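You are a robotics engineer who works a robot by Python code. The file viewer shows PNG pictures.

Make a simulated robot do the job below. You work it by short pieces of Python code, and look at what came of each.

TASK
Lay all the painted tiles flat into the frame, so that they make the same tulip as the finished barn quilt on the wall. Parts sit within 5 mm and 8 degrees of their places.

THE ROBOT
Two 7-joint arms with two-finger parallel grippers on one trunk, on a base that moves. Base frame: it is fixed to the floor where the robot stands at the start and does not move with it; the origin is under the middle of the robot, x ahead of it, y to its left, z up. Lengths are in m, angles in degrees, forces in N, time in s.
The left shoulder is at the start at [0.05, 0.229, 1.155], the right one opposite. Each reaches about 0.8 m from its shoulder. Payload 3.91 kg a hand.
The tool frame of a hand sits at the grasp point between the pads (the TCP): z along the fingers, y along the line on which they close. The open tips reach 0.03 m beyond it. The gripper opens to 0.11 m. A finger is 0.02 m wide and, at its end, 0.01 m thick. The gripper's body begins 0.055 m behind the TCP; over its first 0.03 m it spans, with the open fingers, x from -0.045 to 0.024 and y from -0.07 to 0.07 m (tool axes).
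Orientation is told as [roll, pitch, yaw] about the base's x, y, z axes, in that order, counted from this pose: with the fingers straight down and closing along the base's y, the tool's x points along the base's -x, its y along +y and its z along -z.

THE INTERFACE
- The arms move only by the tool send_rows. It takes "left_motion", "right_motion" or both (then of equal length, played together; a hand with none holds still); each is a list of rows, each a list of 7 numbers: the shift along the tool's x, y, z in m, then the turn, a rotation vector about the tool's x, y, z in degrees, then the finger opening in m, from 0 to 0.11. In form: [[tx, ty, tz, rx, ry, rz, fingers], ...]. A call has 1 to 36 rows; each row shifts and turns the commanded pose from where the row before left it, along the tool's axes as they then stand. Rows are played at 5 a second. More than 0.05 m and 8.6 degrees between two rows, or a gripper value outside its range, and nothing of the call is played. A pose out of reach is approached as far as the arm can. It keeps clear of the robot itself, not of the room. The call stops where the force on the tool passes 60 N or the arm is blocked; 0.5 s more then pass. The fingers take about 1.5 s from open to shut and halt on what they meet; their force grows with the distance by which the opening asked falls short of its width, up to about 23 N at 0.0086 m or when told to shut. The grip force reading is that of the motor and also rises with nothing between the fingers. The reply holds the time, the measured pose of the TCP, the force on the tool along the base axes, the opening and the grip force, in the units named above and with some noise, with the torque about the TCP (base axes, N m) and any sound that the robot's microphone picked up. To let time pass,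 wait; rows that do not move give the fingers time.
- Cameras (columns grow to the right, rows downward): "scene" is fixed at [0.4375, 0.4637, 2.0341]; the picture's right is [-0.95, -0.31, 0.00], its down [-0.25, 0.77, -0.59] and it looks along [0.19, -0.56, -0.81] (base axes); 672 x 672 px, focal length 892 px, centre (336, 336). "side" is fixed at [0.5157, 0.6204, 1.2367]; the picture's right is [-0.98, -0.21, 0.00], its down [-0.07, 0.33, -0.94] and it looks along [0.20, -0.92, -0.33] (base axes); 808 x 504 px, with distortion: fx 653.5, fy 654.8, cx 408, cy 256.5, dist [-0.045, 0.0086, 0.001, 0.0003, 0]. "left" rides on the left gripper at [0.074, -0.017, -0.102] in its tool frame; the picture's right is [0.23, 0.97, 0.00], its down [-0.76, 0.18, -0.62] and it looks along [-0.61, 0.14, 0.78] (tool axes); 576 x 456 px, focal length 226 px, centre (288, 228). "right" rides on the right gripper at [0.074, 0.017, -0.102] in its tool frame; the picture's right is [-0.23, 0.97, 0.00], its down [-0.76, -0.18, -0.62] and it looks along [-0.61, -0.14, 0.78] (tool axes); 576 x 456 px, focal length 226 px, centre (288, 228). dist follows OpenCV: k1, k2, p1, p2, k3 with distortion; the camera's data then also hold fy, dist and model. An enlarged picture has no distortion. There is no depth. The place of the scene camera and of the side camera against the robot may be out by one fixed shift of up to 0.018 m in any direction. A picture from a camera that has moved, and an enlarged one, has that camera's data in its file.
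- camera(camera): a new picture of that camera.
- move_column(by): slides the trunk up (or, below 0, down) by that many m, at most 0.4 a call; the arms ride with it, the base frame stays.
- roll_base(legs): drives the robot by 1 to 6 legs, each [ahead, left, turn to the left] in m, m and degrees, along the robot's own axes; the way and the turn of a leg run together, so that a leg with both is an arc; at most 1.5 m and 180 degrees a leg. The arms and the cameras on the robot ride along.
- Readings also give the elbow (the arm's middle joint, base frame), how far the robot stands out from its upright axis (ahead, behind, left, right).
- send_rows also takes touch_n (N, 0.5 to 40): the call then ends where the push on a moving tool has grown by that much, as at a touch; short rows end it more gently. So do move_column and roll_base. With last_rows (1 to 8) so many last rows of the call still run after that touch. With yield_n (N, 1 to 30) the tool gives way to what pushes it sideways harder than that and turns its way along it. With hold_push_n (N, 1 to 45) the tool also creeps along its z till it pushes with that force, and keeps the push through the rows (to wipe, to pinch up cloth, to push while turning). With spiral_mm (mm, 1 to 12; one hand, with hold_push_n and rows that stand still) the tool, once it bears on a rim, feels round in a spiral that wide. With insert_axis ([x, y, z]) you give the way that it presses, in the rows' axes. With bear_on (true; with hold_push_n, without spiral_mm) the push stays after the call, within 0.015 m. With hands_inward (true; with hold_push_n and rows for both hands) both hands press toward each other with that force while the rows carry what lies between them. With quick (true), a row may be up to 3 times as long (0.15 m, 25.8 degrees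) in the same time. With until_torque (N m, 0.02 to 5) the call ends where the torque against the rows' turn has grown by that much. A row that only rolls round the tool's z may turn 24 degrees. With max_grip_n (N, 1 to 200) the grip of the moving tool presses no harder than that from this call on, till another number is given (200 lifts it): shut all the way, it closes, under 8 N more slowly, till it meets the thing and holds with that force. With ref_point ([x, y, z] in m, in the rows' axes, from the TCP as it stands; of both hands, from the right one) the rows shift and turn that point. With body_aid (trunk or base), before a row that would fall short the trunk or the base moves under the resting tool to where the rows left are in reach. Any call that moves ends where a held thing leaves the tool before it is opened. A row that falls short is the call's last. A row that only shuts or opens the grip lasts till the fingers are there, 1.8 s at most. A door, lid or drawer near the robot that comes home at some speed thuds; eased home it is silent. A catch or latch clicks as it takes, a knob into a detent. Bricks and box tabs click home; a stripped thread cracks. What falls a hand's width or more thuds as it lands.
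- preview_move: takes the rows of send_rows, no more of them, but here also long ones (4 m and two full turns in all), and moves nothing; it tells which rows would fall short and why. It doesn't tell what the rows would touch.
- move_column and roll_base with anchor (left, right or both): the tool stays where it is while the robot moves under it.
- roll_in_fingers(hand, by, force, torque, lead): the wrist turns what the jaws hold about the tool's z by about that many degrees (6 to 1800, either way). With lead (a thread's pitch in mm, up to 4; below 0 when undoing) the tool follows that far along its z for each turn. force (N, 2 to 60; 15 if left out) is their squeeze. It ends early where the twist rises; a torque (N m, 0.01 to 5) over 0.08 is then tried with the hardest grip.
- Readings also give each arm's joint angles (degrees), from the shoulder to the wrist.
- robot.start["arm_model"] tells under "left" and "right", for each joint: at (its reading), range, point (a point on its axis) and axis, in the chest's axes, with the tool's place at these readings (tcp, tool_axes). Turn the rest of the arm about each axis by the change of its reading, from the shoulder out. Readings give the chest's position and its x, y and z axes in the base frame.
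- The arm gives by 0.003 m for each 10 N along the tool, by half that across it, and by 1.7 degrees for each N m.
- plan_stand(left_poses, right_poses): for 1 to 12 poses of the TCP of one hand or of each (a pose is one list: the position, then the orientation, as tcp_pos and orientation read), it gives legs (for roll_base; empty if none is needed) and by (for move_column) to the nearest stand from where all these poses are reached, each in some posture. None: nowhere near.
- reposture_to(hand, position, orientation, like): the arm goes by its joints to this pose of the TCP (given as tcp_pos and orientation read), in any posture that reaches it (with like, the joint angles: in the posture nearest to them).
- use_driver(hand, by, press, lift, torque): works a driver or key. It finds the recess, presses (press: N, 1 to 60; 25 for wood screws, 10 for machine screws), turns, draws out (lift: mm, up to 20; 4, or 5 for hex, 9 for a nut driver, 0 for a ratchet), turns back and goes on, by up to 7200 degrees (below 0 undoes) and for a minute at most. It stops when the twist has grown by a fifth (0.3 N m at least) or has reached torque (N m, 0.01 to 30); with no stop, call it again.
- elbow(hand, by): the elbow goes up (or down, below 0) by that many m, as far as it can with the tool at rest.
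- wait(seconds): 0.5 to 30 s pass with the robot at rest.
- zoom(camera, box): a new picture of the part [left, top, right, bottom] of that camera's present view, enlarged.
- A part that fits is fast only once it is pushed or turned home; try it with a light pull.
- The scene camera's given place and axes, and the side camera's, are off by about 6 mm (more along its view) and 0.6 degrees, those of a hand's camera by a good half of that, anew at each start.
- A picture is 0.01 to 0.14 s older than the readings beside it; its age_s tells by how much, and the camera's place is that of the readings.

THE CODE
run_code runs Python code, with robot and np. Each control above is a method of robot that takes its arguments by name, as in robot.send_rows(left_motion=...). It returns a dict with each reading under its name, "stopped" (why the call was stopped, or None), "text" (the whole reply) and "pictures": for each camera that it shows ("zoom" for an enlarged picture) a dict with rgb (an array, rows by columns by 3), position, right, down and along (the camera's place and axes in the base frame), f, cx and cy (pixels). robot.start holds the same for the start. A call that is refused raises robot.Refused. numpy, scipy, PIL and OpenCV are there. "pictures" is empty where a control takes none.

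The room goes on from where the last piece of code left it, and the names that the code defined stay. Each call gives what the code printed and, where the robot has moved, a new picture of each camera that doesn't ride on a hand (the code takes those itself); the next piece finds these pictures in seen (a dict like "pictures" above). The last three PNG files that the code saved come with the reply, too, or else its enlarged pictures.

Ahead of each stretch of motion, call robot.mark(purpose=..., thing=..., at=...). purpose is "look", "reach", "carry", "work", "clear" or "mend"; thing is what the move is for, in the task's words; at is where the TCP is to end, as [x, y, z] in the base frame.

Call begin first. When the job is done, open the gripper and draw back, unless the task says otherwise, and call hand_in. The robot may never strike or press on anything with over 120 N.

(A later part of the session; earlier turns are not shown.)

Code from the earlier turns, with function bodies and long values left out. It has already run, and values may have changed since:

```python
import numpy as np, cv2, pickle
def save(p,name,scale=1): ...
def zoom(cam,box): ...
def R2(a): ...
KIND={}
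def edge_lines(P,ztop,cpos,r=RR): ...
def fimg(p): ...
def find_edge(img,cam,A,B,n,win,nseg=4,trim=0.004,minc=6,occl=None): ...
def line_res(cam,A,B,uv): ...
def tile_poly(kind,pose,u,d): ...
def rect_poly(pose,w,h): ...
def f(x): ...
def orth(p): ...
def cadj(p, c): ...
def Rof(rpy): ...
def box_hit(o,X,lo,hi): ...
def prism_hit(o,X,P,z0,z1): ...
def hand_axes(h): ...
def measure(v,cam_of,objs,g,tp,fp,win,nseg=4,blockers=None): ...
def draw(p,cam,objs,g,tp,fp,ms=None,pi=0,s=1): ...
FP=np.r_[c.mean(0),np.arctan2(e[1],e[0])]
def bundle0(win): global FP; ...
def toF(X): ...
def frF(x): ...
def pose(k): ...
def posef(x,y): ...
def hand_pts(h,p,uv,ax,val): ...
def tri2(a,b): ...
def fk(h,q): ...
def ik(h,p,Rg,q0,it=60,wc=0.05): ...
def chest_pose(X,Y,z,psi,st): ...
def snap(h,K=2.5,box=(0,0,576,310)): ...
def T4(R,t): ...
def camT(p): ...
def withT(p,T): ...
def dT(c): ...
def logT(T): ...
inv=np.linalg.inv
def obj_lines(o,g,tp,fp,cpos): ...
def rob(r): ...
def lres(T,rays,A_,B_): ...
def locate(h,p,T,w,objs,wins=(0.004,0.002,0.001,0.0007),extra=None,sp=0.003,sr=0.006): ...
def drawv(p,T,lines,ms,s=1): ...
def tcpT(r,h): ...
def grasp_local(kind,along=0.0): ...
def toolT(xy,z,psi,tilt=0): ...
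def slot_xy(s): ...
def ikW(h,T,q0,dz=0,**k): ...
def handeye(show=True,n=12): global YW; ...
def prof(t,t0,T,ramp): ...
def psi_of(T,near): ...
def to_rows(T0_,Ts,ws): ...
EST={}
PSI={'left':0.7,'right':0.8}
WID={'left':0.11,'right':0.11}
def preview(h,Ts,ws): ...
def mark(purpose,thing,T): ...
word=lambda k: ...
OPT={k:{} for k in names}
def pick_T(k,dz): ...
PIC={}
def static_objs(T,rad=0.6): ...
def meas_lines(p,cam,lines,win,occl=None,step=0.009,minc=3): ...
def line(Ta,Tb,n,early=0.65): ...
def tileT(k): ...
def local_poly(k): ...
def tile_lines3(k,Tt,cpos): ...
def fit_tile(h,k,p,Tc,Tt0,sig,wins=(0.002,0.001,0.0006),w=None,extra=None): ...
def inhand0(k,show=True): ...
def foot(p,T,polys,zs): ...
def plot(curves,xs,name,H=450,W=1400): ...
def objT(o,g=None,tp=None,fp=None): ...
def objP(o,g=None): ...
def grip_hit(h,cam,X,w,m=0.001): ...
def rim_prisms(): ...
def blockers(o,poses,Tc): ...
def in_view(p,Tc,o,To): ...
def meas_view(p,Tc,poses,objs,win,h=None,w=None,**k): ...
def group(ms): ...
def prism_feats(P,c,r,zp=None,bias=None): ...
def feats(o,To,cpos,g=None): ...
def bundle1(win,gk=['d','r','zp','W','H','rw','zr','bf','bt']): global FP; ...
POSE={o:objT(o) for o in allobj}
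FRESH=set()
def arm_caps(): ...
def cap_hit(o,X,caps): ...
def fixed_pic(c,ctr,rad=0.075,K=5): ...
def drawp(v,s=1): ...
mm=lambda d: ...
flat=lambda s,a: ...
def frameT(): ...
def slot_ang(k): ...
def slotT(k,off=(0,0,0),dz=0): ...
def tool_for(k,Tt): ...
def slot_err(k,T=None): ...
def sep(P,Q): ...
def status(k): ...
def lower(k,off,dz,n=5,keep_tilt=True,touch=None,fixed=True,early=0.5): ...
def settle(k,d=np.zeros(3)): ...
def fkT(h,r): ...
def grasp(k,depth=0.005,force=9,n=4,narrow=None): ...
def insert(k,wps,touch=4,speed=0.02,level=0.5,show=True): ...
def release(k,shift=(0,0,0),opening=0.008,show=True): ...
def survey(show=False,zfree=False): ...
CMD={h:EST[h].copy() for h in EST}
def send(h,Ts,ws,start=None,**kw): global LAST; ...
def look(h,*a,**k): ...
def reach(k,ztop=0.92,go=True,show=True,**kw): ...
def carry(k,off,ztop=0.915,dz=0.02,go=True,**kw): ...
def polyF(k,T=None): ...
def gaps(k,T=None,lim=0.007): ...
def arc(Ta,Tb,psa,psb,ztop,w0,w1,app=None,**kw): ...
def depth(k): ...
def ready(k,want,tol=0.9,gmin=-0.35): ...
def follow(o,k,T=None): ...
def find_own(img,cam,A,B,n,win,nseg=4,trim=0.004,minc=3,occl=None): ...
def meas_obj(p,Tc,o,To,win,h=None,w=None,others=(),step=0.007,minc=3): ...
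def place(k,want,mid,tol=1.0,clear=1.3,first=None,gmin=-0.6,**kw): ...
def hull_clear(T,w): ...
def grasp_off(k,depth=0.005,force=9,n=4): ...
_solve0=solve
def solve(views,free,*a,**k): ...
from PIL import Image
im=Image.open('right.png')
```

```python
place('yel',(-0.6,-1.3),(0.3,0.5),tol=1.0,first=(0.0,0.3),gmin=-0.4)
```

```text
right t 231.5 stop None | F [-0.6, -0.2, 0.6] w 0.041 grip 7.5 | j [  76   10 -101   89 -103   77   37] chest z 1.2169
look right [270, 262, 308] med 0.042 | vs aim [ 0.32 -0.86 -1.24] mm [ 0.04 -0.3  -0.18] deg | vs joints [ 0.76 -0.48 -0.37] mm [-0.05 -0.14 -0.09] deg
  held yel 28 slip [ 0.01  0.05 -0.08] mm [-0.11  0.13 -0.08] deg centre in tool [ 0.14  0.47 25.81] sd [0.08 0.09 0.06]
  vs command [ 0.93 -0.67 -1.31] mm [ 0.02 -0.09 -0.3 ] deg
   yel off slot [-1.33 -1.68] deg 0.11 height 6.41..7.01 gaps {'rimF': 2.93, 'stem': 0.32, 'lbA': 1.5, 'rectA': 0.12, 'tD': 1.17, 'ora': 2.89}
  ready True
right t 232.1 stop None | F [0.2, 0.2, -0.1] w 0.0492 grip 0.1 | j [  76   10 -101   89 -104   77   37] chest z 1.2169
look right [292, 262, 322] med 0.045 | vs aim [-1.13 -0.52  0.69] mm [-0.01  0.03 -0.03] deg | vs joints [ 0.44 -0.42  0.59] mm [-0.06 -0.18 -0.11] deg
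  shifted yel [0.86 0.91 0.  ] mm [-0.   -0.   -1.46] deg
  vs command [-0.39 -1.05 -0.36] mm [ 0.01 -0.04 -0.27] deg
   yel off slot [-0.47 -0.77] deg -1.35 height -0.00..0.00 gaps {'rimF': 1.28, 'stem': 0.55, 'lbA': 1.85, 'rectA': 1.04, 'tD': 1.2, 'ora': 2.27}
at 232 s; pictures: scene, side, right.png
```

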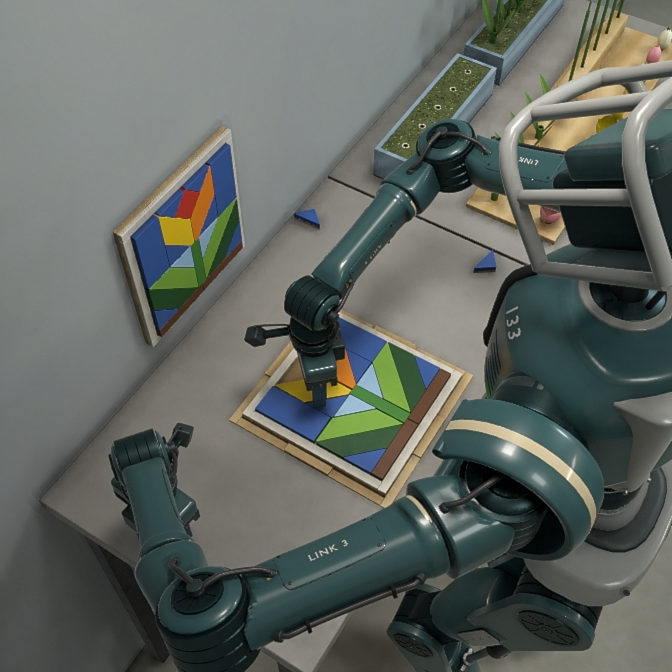

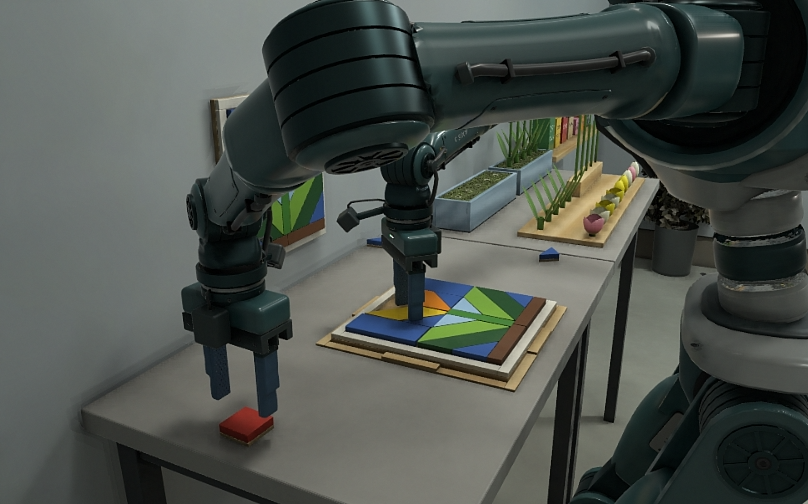

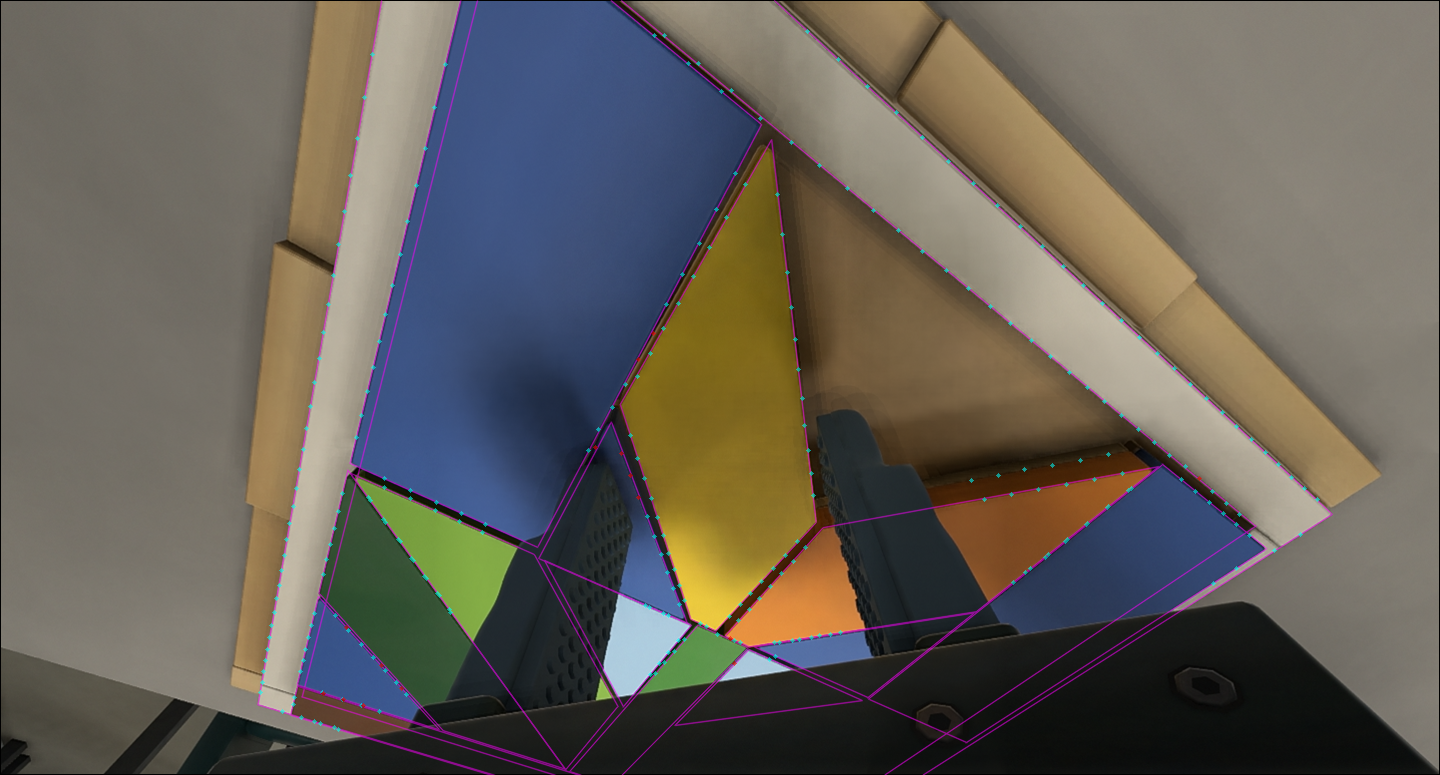

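```python
reach('sB',ztop=0.91); survey()
print('tile in tool',((inv(EST['right'])@POSE['sB'])[:3,3]*1000).round(1), grasp_local(KIND['sB']))
k='sB'
for off in [(0,0),(-0.5,0),(-1,0),(-1.5,0),(-1,0.3),(1,-1),(2,-1.5),(2,-1),(3,-1.5)]:
    print(off,{a:round(float(b)*1000,2) for a,b in gaps(k,slotT(k,(off[0]/1000,off[1]/1000,0))).items()})
```

```text
reach sB 17 every row is in reach
right t 235.8 stop None | F [-0.2, -0.1, -0.4] w 0.0455 grip 0.2 | j [  79   88 -112  127 -112   64  -36] chest z 1.2213
look right [23] med 0.022 | vs aim [ 0.82 -2.04  0.5 ] mm [-0.01 -0.18 -0.2 ] deg | vs joints [ 0.46 -0.45 -0.82] mm [-0.   -0.09 -0.14] deg
  vs command [ 0.82 -2.04  0.5 ] mm [-0.01 -0.18 -0.2 ] deg
survey [649, 724] {'brA': [-0.6, -0.7, -0.0], 'brB': [0.3, -0.8, 0.1], 'tA': [-0.7, -0.9, 0.0], 'tC': [0.7, -0.8, 0.0], 'dgB': [-0.5, -0.8, 0.0], 'lgB': [-1.0, -1.9, 0.0], 'dgA': [0.8, -2.3, 0.1], 'lgA': [1.4, -1.7, -0.0], 'stem': [0.6, -1.3, -0.6], 'lbA': [0.7, -2.4, 0.0], 'rectA': [-0.7, -0.0, -0.0], 'lbB': [0.9, -2.1, -0.4], 'rectB': [0.6, -1.6, 0.1], 'tD': [-0.2, -3.4, 0.2], 'tB': [1.1, -0.8, -0.0], 'ora': [1.2, -1.8, -0.1], 'yel': [-0.4, -0.8, -1.1]}
  shifted dgB [ 0.33 -0.25 -0.  ] mm [-0.    0.   -0.02] deg
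  shifted dgA [-0.62 -0.16  0.  ] mm [0.   0.   0.01] deg
tile in tool [-0.7  6.9 47.5] (array([-2.99585904e-19, -4.89260911e-03]), np.float64(0.028748159989271826))
(0, 0) {'rimF': 0.7, 'rectA': 1.92, 'yel': 0.35}
(-0.5, 0) {'rimF': 0.7, 'rectA': 1.42, 'yel': -0.01}
(-1, 0) {'rimF': 0.7, 'rectA': 0.92, 'yel': -0.36}
(-1.5, 0) {'rimF': 0.7, 'rectA': 0.42, 'yel': -0.71}
(-1, 0.3) {'rimF': 0.4, 'rectA': 0.92, 'yel': -0.15}
(1, -1) {'rimF': 1.7, 'rectA': 2.92, 'yel': 0.36}
(2, -1.5) {'rimF': 2.2, 'rectA': 3.92, 'yel': 0.74}
(2, -1) {'rimF': 1.7, 'rectA': 3.92, 'yel': 1.08}
(3, -1.5) {'rimF': 2.2, 'rectA': 4.92, 'yel': 1.46}
at 236 s; pictures: scene, side, right.png
```

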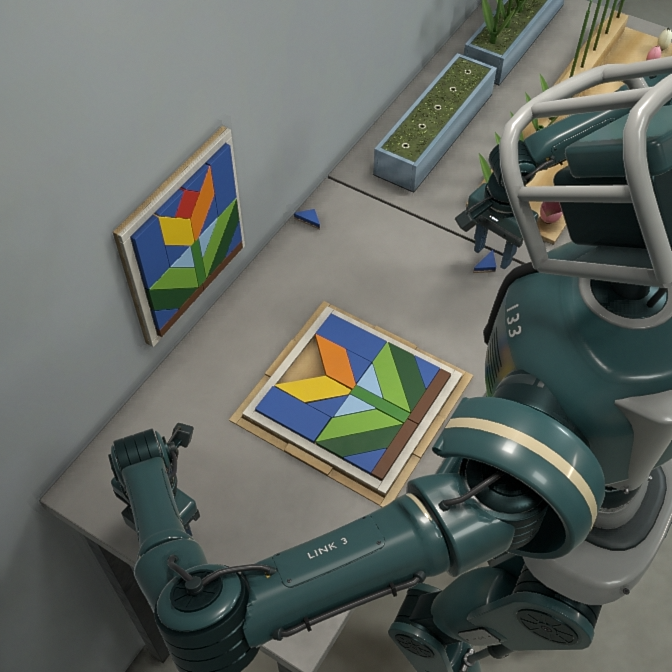

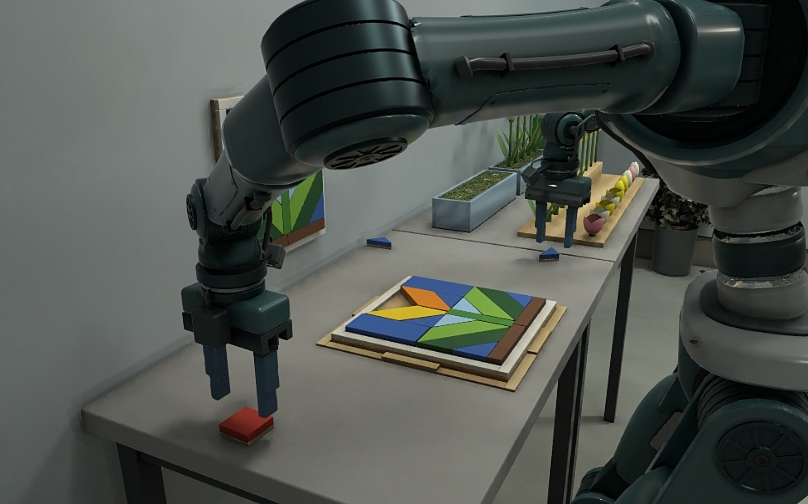

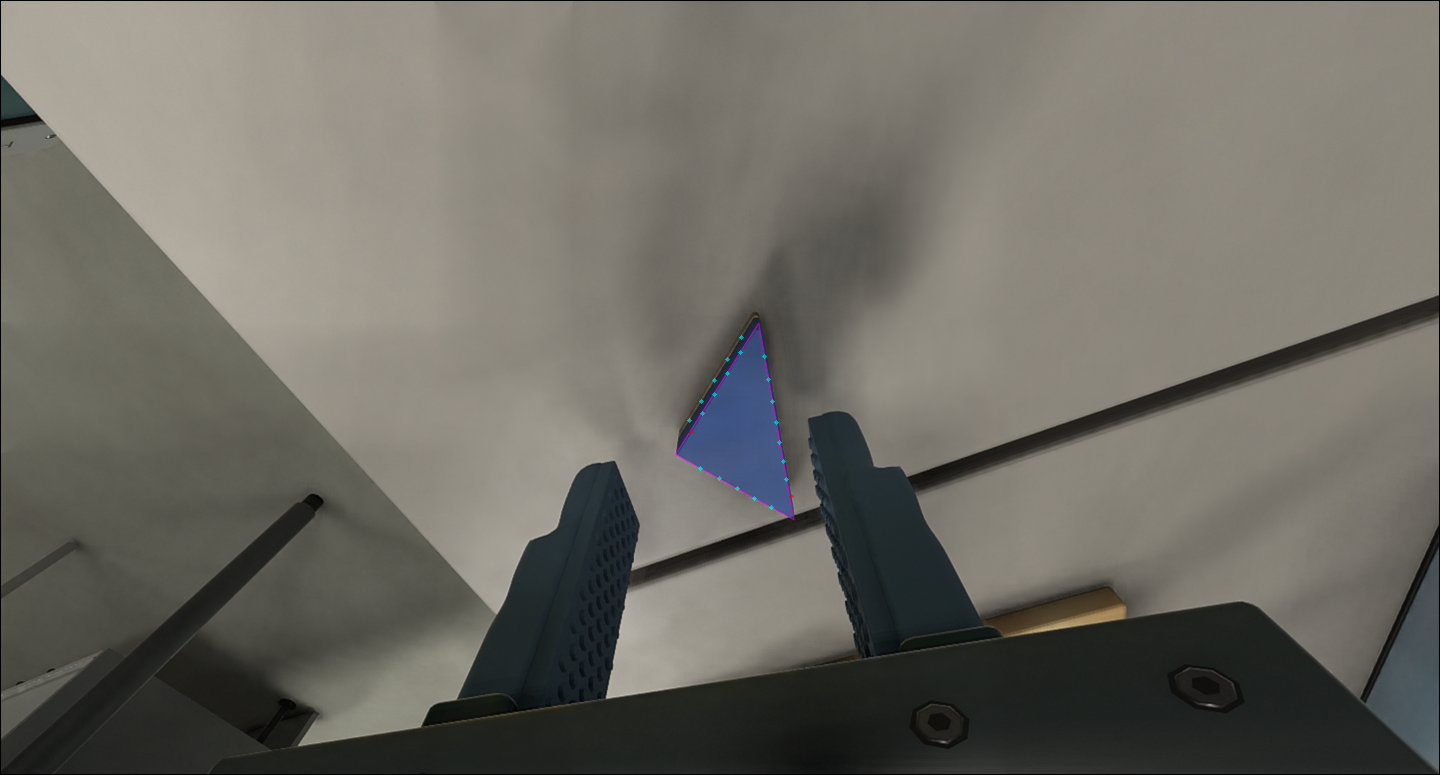

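```python
if grasp('sB',0.0042): carry('sB',(4.0,-1.2),ztop=0.905,app=(-3,0.5))
```

```text
right t 238.3 stop None | F [0.2, 0.1, -0.2] w 0.0284 grip 7.3 | j [  76   85 -113  124 -114   60  -34] chest z 1.2213
look right [16] med 0.020 | vs aim [ 1.92  1.4  -0.41] mm [-0.36  0.23  0.27] deg | vs joints [ 0.41 -0.53 -0.77] mm [ 0.   -0.1  -0.14] deg
  held sB 16 moved [-0.89  1.15 -0.  ] mm [-0.    0.   -0.13] deg centre in tool [-1.12  4.48 26.24] sd [0.55 0.5  0.1 ]
  vs command [ 2.53 -0.23 -0.01] mm [-0.37  0.09  0.11] deg
carry sB 18 every row is in reach
right t 242.1 stop None | F [0.4, 0.5, -0.2] w 0.0284 grip 7.9 | j [  79    8 -102   81  -99   75  -15] chest z 1.2209
look right [415, 210, 269] med 0.056 | vs aim [-1.14  0.02  0.21] mm [-0.   -0.15 -0.01] deg | vs joints [-1.12  0.15  0.53] mm [ 0.06 -0.26  0.04] deg
  held sB 16 slip [-0.17 -0.03  0.06] mm [ 0.    0.09 -0.04] deg centre in tool [-0.95  4.45 26.18] sd [0.12 0.08 0.15]
  shifted dgB [-0.32  0.08  0.  ] mm [-0.   -0.   -0.06] deg
  shifted dgA [-0.27  0.2   0.  ] mm [0.   0.   0.03] deg
  vs command [-1.14  0.02  0.21] mm [-0.   -0.15 -0.01] deg
   sB off slot [ 5.02 -1.35] deg -0.05 height 19.82..19.87 gaps {'rimF': 2.02, 'yel': 3.15}
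at 242 s; pictures: scene, side, right.png
```

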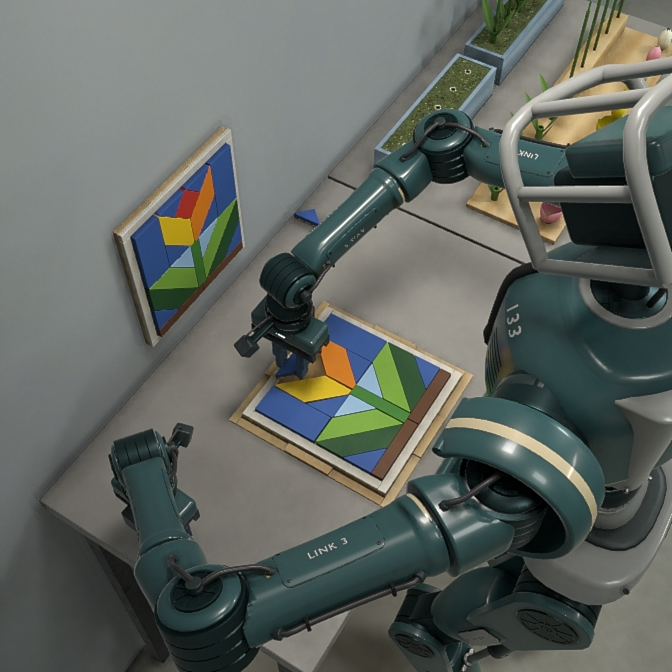

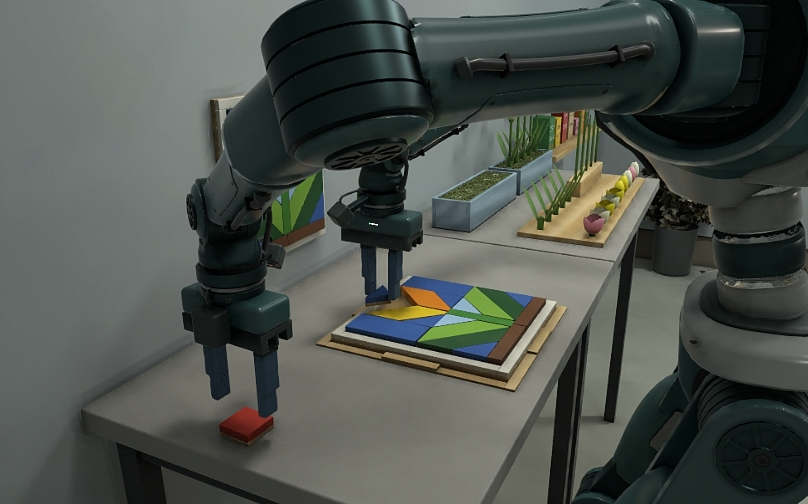

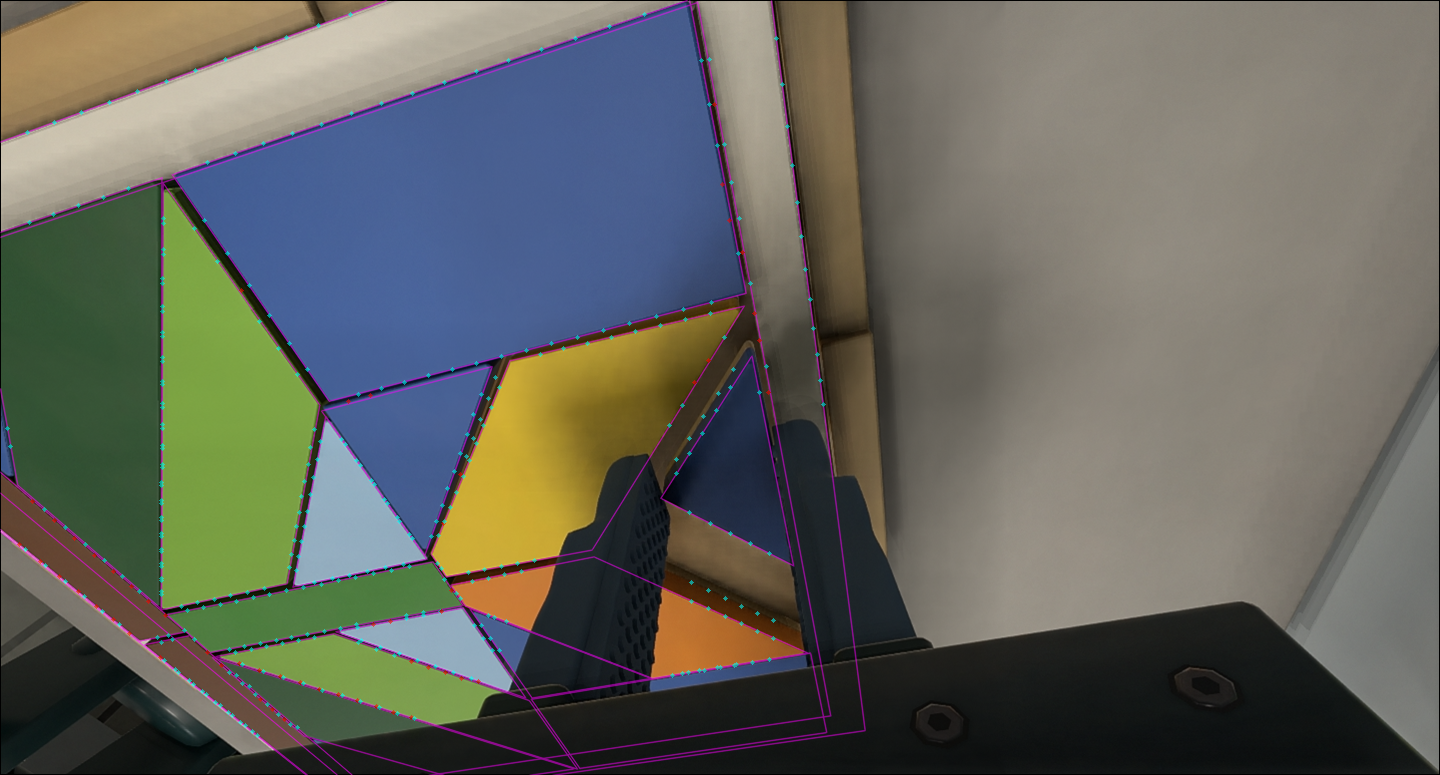

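```python
FRESH.add('yel')
place('sB',(-1.2,-0.1),(2.4,-0.6),tol=0.9,first=(3.3,-1.1),gmin=-0.5); status('yel')
```

```text
right t 243.8 stop None | F [0.1, -0.2, 0.3] w 0.0284 grip 6.9 | j [  78    7 -102   78 -100   74  -16] chest z 1.2209
look right [341, 213, 265] med 0.050 | vs aim [ 0.34 -0.06  0.06] mm [-0.01 -0.    0.1 ] deg | vs joints [-0.73 -0.4  -0.04] mm [ 0.03 -0.07 -0.05] deg
  held sB 11 slip [0.   0.01 0.02] mm [-0.    0.02  0.01] deg centre in tool [-0.95  4.46 26.16] sd [0.15 0.12 0.16]
  shifted yel [-0.3  -0.17 -0.  ] mm [-0.    0.    0.45] deg
  vs command [-0.6  -0.05  0.25] mm [-0.01 -0.12  0.09] deg
   sB off slot [-1.55 -0.08] deg -0.09 height 5.08..5.08 gaps {'rimF': 0.74, 'rectA': 0.56, 'yel': 0.11}
  ready True
right t 244.4 stop None | F [0.1, -0.1, 0.3] w 0.0368 grip 0.0 | j [  78    7 -102   78 -100   74  -16] chest z 1.2209
look right [350, 216, 270] med 0.053 | vs aim [ 0.76 -0.35  0.54] mm [-0.06  0.02 -0.04] deg | vs joints [-0.29 -0.84  0.5 ] mm [ 0.01 -0.14 -0.09] deg
  shifted yel [-0.26 -0.24 -0.  ] mm [-0.   -0.    0.46] deg
  shifted sB [-1.24  0.12 -0.  ] mm [-0.  -0.  -0.3] deg
  vs command [ 0.28 -0.38  0.74] mm [-0.06 -0.07  0.04] deg
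   sB off slot [-2.84  0.12] deg -0.36 height -0.01..-0.00 gaps {'rimF': 0.39, 'rectA': -0.25, 'yel': 0.19}
   yel off slot [-1.07 -1.17] deg -0.21 height -0.01..-0.00 gaps {'rimF': 2.26, 'stem': 0.57, 'lbA': 1.93, 'rectA': 0.51, 'tD': 1.48, 'ora': 2.93, 'sB': 0.19}
at 244 s; pictures: scene, side, right.png
```

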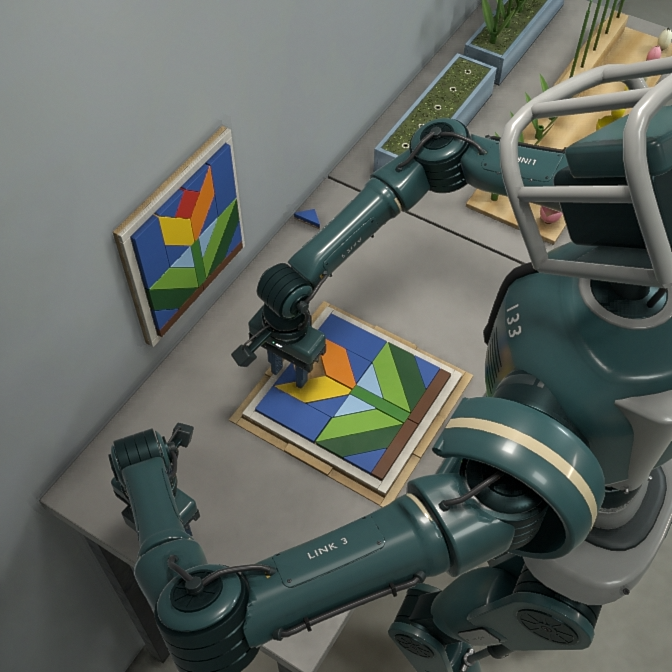

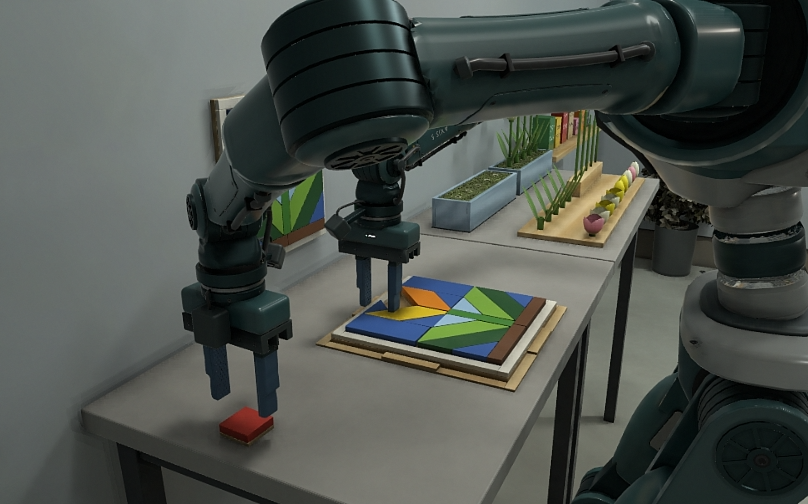

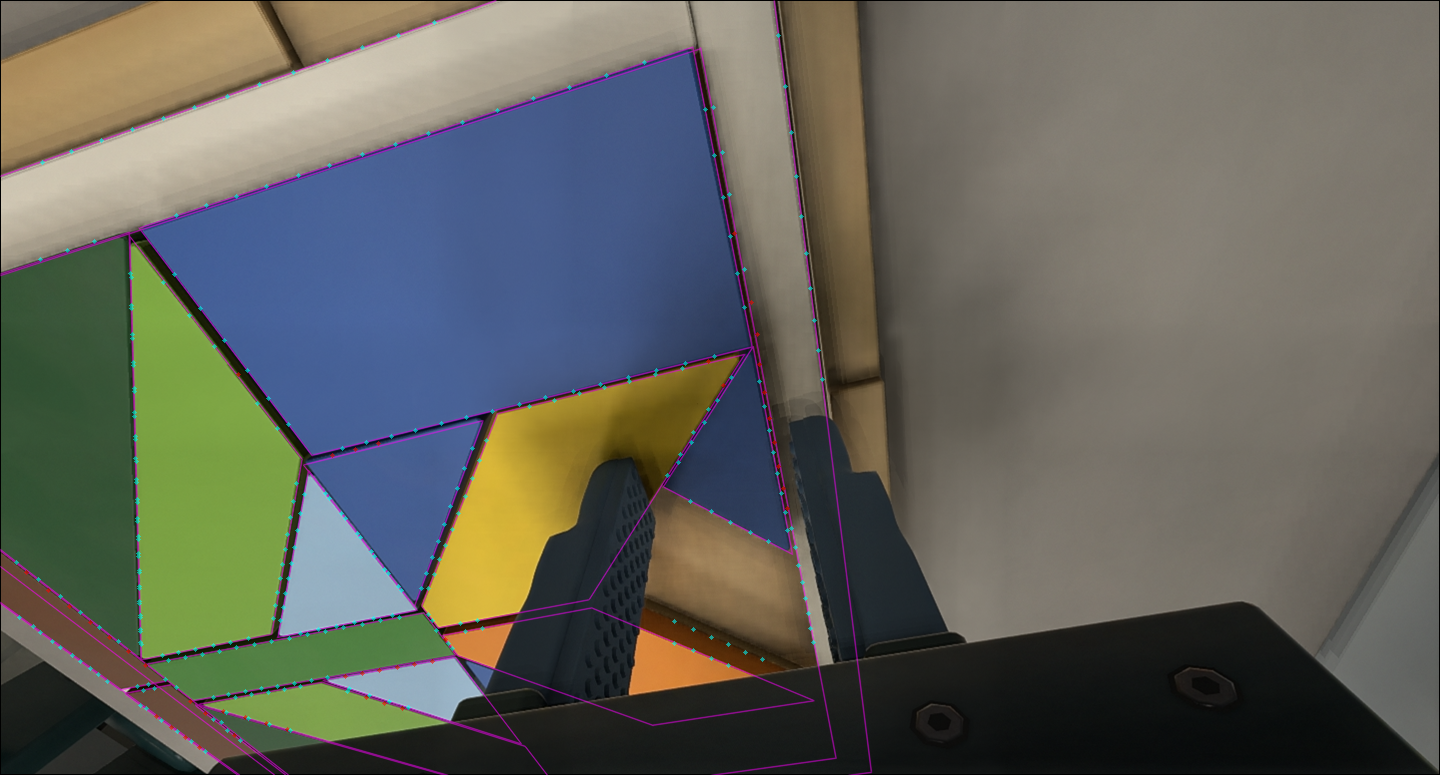

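```python
k='sA'; h='right'
P=objP(k)@POSE[k][:2,:2].T+POSE[k][:2,3]; print('corners',toF(np.c_[P,np.zeros(len(P))]).round(4))
for tilt,sh in [(-9,0),(-11,0),(-12,0),(-11,-0.002),(-13,-0.002),(-15,0)]:
    OPT[k]={'tilt':tilt,'shift':R2(FP[2])@np.array([0,sh])}
    T,ps,w=pick_T(k,-0.0045); Th,ps,w=pick_T(k,0.018); S=CMD[h].copy(); Ts,ws=arc(S,Th,PSI[h],ps,0.91,WID[h],w+0.016)
    print(tilt,sh,'clear %.1f'%(hull_clear(T,w+0.016)*1000),'ps %.1f'%ps,'x axis',(R2(FP[2]).T@T[:2,0]).round(2),'y',(R2(FP[2]).T@T[:2,1]).round(2),[round(hull_clear(a,b)*1000) for a,b in zip(Ts,ws)])
    print('   ',robot.preview_move(right_motion=to_rows(S,Ts+[T],list(ws)+[ws[-1]]))['text'])
z=zoom('scene',(250,130,430,310)); save(z,'z.png')
```

```text
corners [[0.2775 0.2393]
 [0.3051 0.2691]
 [0.2754 0.2968]]
-9 0 clear 6.0 ps 2.1 x axis [ 0.04 -0.99] y [-1.   -0.04] [124, 124, 124, 115, 99, 84, 71, 59, 48, 39, 37, 42, 30, 20, 12, 6, 6, 6]
    every row is in reach
-11 0 clear 9.4 ps 2.1 x axis [ 0.04 -0.98] y [-1.   -0.04] [124, 124, 124, 115, 100, 85, 72, 60, 49, 40, 38, 43, 33, 23, 15, 10, 9, 9]
    every row is in reach
-12 0 clear 11.1 ps 2.1 x axis [ 0.04 -0.98] y [-1.   -0.04] [124, 124, 124, 115, 100, 85, 72, 60, 50, 41, 39, 44, 34, 24, 16, 11, 11, 11]
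    every row is in reach
-11 -0.002 clear 11.4 ps 2.1 x axis [ 0.04 -0.98] y [-1.   -0.04] [124, 124, 124, 115, 100, 85, 72, 60, 50, 41, 40, 45, 35, 25, 17, 12, 11, 11]
    every row is in reach
-13 -0.002 clear 14.8 ps 2.1 x axis [ 0.04 -0.97] y [-1.   -0.04] [124, 124, 124, 115, 100, 86, 73, 61, 51, 43, 41, 46, 37, 28, 20, 15, 15, 15]
    every row is in reach
-15 0 clear 16.3 ps 2.1 x axis [ 0.04 -0.97] y [-1.   -0.04] [124, 124, 124, 115, 100, 86, 73, 61, 51, 43, 41, 46, 38, 29, 21, 17, 16, 16]
    every row is in reach
at 244 s; pictures: scene, side, z.png
```

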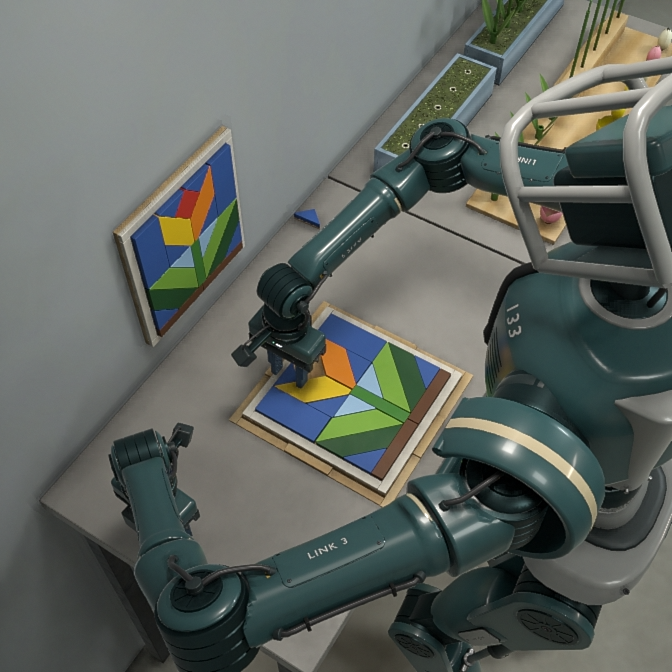

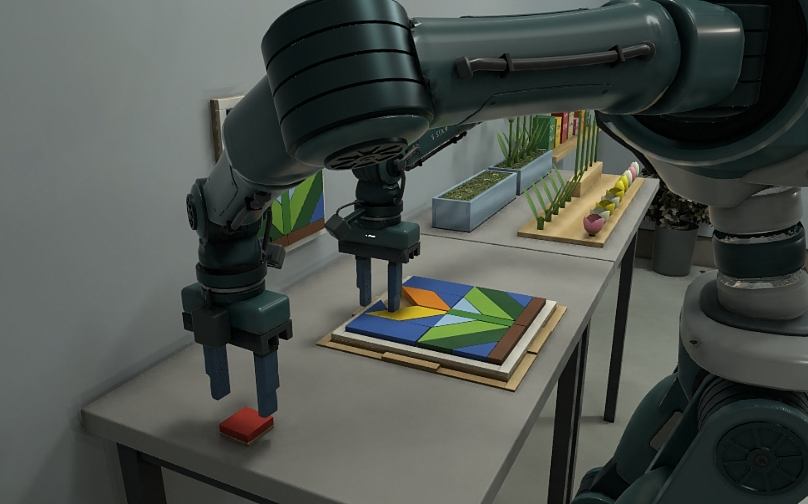

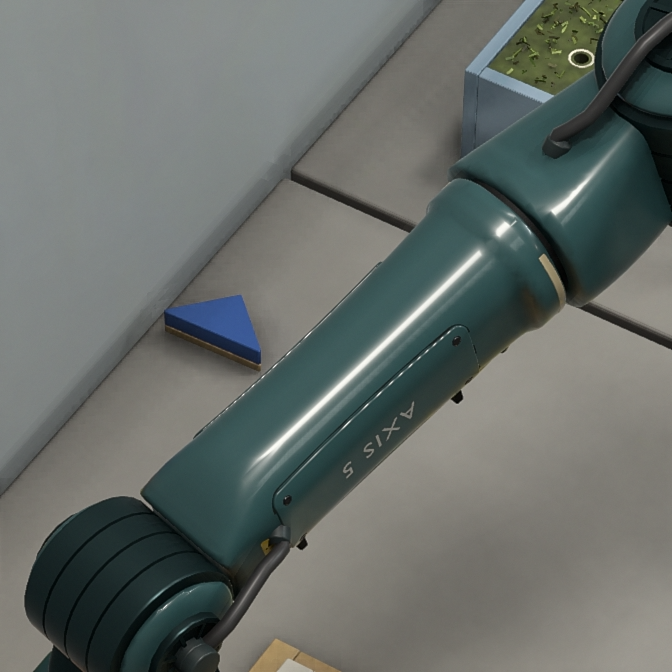

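```python
k='sA'; h='right'; OPT[k]={'tilt':-12,'shift':R2(FP[2])@np.array([0,-0.001])}
T,ps,w=pick_T(k,-0.0042); Th,ps,w=pick_T(k,0.018); S=CMD[h].copy(); Ts,ws=arc(S,Th,PSI[h],ps,0.91,WID[h],w+0.016)
inh=inv(T)@POSE[k]; Tp=slotT(k,(-0.003,-0.001,0),0.02)@inv(inh); pp=psi_of(Tp,-90); T2,w2=arc(T,Tp,ps,pp,0.905,0,0); Tq=slotT(k,(0.001,0,0),0.005)@inv(inh)
print(pp,[round(hull_clear(a,w)*1000) for a in T2])
allT=Ts[1::2]+[T]+T2[1::2]+[Tq]; pv=robot.preview_move(right_motion=to_rows(S,allT,[0.04]*len(allT)))['text']; print(pv)
if pv.startswith('every row'):
    reach(k,ztop=0.91); print('clear',hull_clear(EST[h],WID[h]),'tile in tool',((inv(EST[h])@POSE[k])[:3,3]*1000).round(1))
    save(zoom('side',(310,120,470,280)),'z.png')
```

```text
-90.00929370926968 [12, 12, 13, 20, 30, 41, 53, 52, 51, 58, 68, 80, 92, 106, 120, 125, 125, 125]
every row is in reach
reach sA 18 every row is in reach
right t 248.3 stop None | F [0.2, -0.1, 0.3] w 0.0448 grip 0.1 | j [  79   36 -102   59  -93   59 -156] chest z 1.2209
look right [23] med 0.138 | vs aim [-0.81 -0.69  0.77] mm [-0.06  0.02  0.23] deg | vs joints [-0.01 -1.16  0.64] mm [ 0.13  0.   -0.02] deg
  vs command [-0.81 -0.69  0.77] mm [-0.06  0.02  0.23] deg
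clear 0.011206541505820788 tile in tool [ 3.6  5.5 47. ]
at 248 s; pictures: scene, side, right.png, z.png
```

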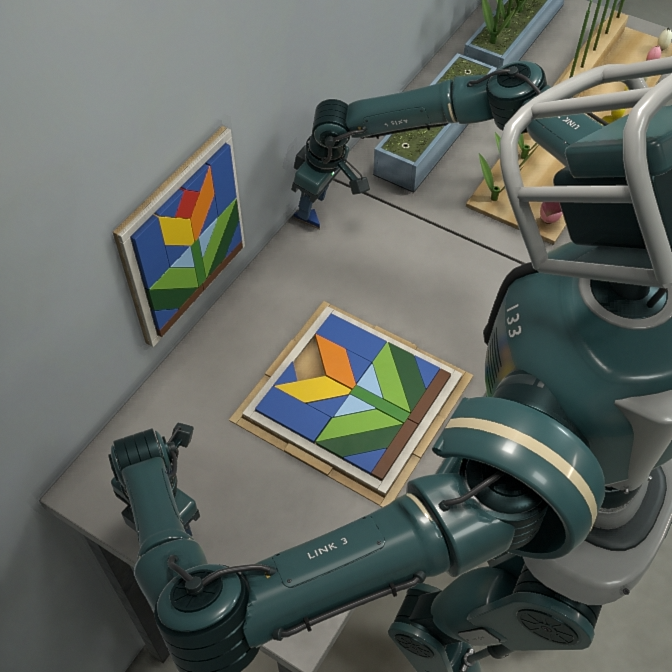

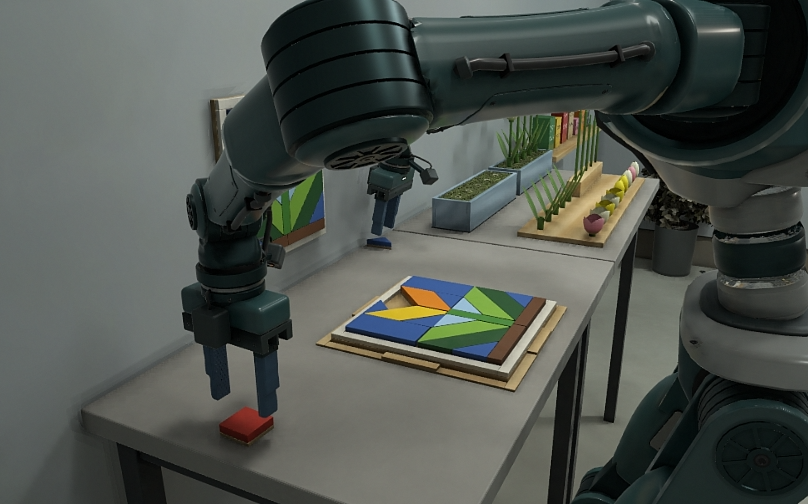

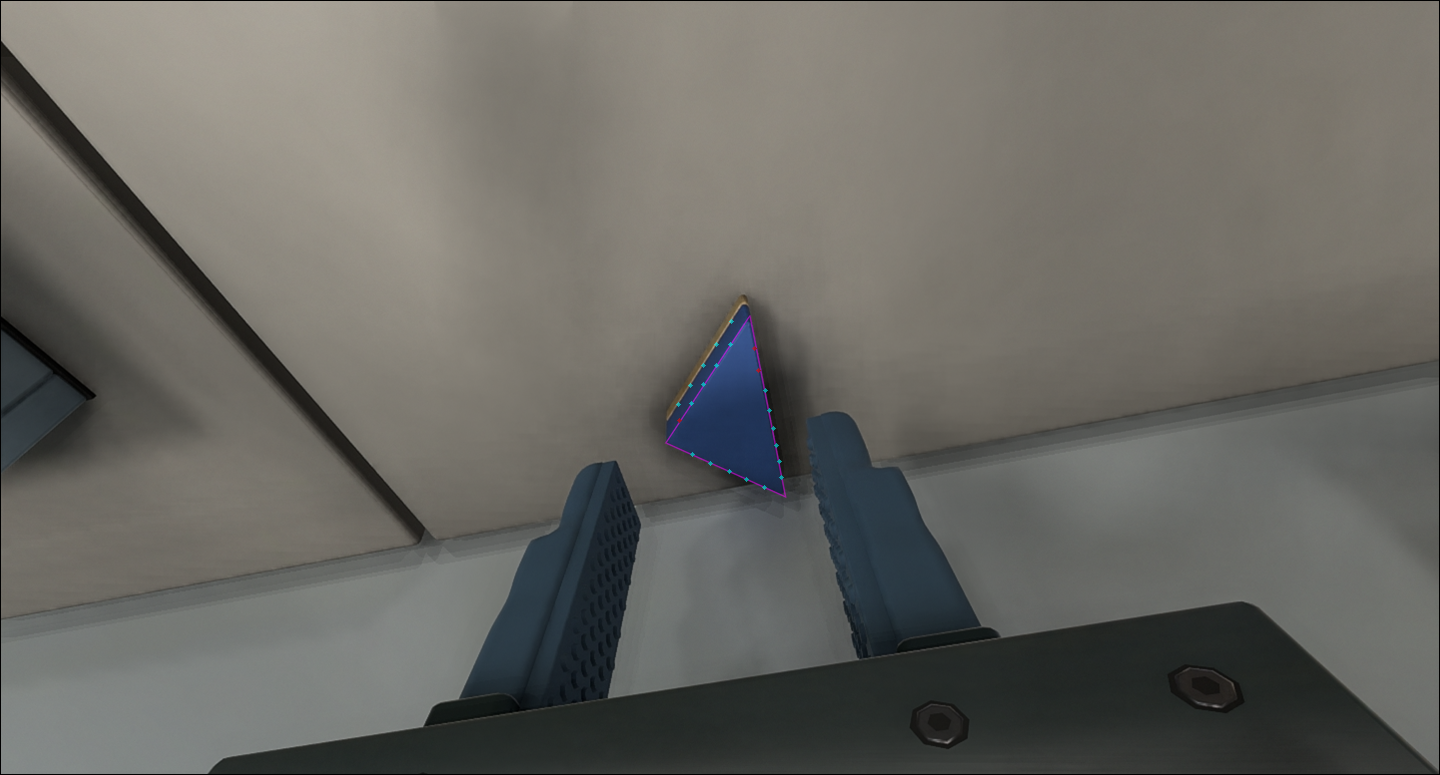

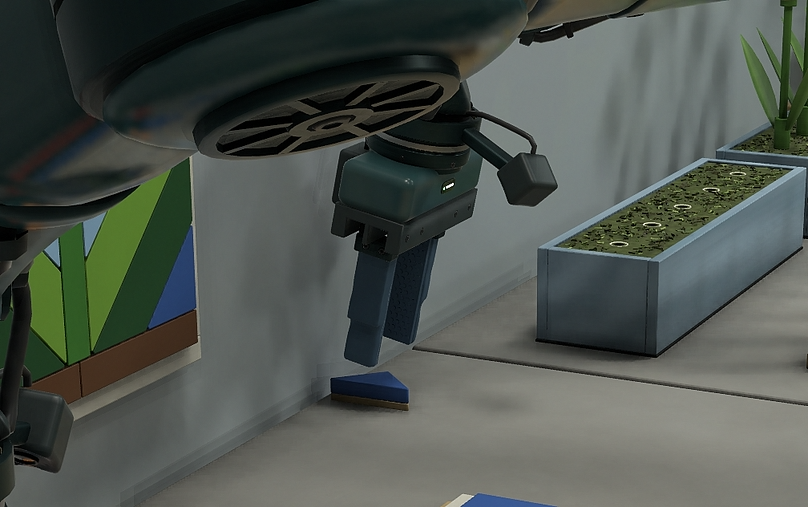

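```python
survey(show=True); ok=grasp('sA',0.0042); save(drawp(PIC['right']),'right.png'); print(ok,depth('sA'))
k='sA'
for off in [(0,0),(1,0),(1.5,0),(1,0.3),(-1,-1),(-2,-1.5),(-2,-1),(-3,-1.5)]:
    print(off,{a:round(float(b)*1000,2) for a,b in gaps(k,slotT(k,(off[0]/1000,off[1]/1000,0))).items()})
```

```text
survey [660, 733] {'brA': [-0.5, -0.7, -0.0], 'brB': [0.3, -0.8, 0.1], 'tA': [-0.6, -0.9, 0.0], 'tC': [0.7, -0.8, 0.0], 'dgB': [-0.5, -0.9, 0.0], 'lgB': [-0.9, -1.9, 0.0], 'dgA': [0.7, -2.4, 0.0], 'lgA': [1.4, -1.7, -0.0], 'stem': [0.5, -1.3, -0.5], 'lbA': [0.7, -2.4, 0.0], 'rectA': [-0.8, -0.0, 0.1], 'lbB': [0.9, -2.1, -0.4], 'rectB': [0.7, -1.6, 0.1], 'tD': [-0.2, -3.4, 0.2], 'tB': [1.1, -0.8, -0.0], 'ora': [1.2, -1.8, -0.1], 'yel': [-1.0, -1.3, -0.1], 'sB': [-2.6, -0.0, -0.5]}
  shifted brA [0.15 0.28 0.  ] mm [-0.   -0.   -0.02] deg
  shifted dgA [ 0.02 -0.31  0.  ] mm [ 0.    0.   -0.04] deg
right t 250.4 stop None | F [0.1, 0.2, -0.7] w 0.0285 grip 8.2 | j [  77   35 -102   57  -94   57 -157] chest z 1.2209
look right [16] med 0.027 | vs aim [ 1.14 -1.12  0.23] mm [-0.13  0.07 -0.23] deg | vs joints [-0.05 -0.98  0.63] mm [ 0.12  0.   -0.03] deg
  held sA 16 moved [-0.41 -0.82  0.  ] mm [ 0.01 -0.02  0.31] deg centre in tool [-2.65  5.09 25.79] sd [0.63 0.51 0.1 ]
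  vs command [ 0.51 -1.63  0.84] mm [-0.17  0.09 -0.04] deg
True 4.205306576693019
(0, 0) {'rimF': 0.7, 'rectB': 2.43, 'ora': 2.87, 'sB': 3.18}
(1, 0) {'rimF': 0.7, 'rectB': 1.72, 'ora': 2.16, 'sB': 3.89}
(1.5, 0) {'rimF': 0.7, 'rectB': 1.37, 'ora': 1.81, 'sB': 4.24}
(1, 0.3) {'rimF': 0.4, 'rectB': 1.93, 'ora': 2.37, 'sB': 4.1}
(-1, -1) {'rimF': 1.7, 'rectB': 2.78, 'ora': 2.86, 'sB': 2.82}
(-2, -1.5) {'rimF': 2.2, 'rectB': 3.78, 'ora': 3.22, 'sB': 2.47}
(-2, -1) {'rimF': 1.7, 'rectB': 3.78, 'ora': 3.57, 'sB': 2.12}
(-3, -1.5) {'rimF': 2.2, 'rectB': 4.78, 'ora': 3.92, 'sB': 1.77}
at 250 s; pictures: scene, side, sv0.png, sv1.png, right.png
```

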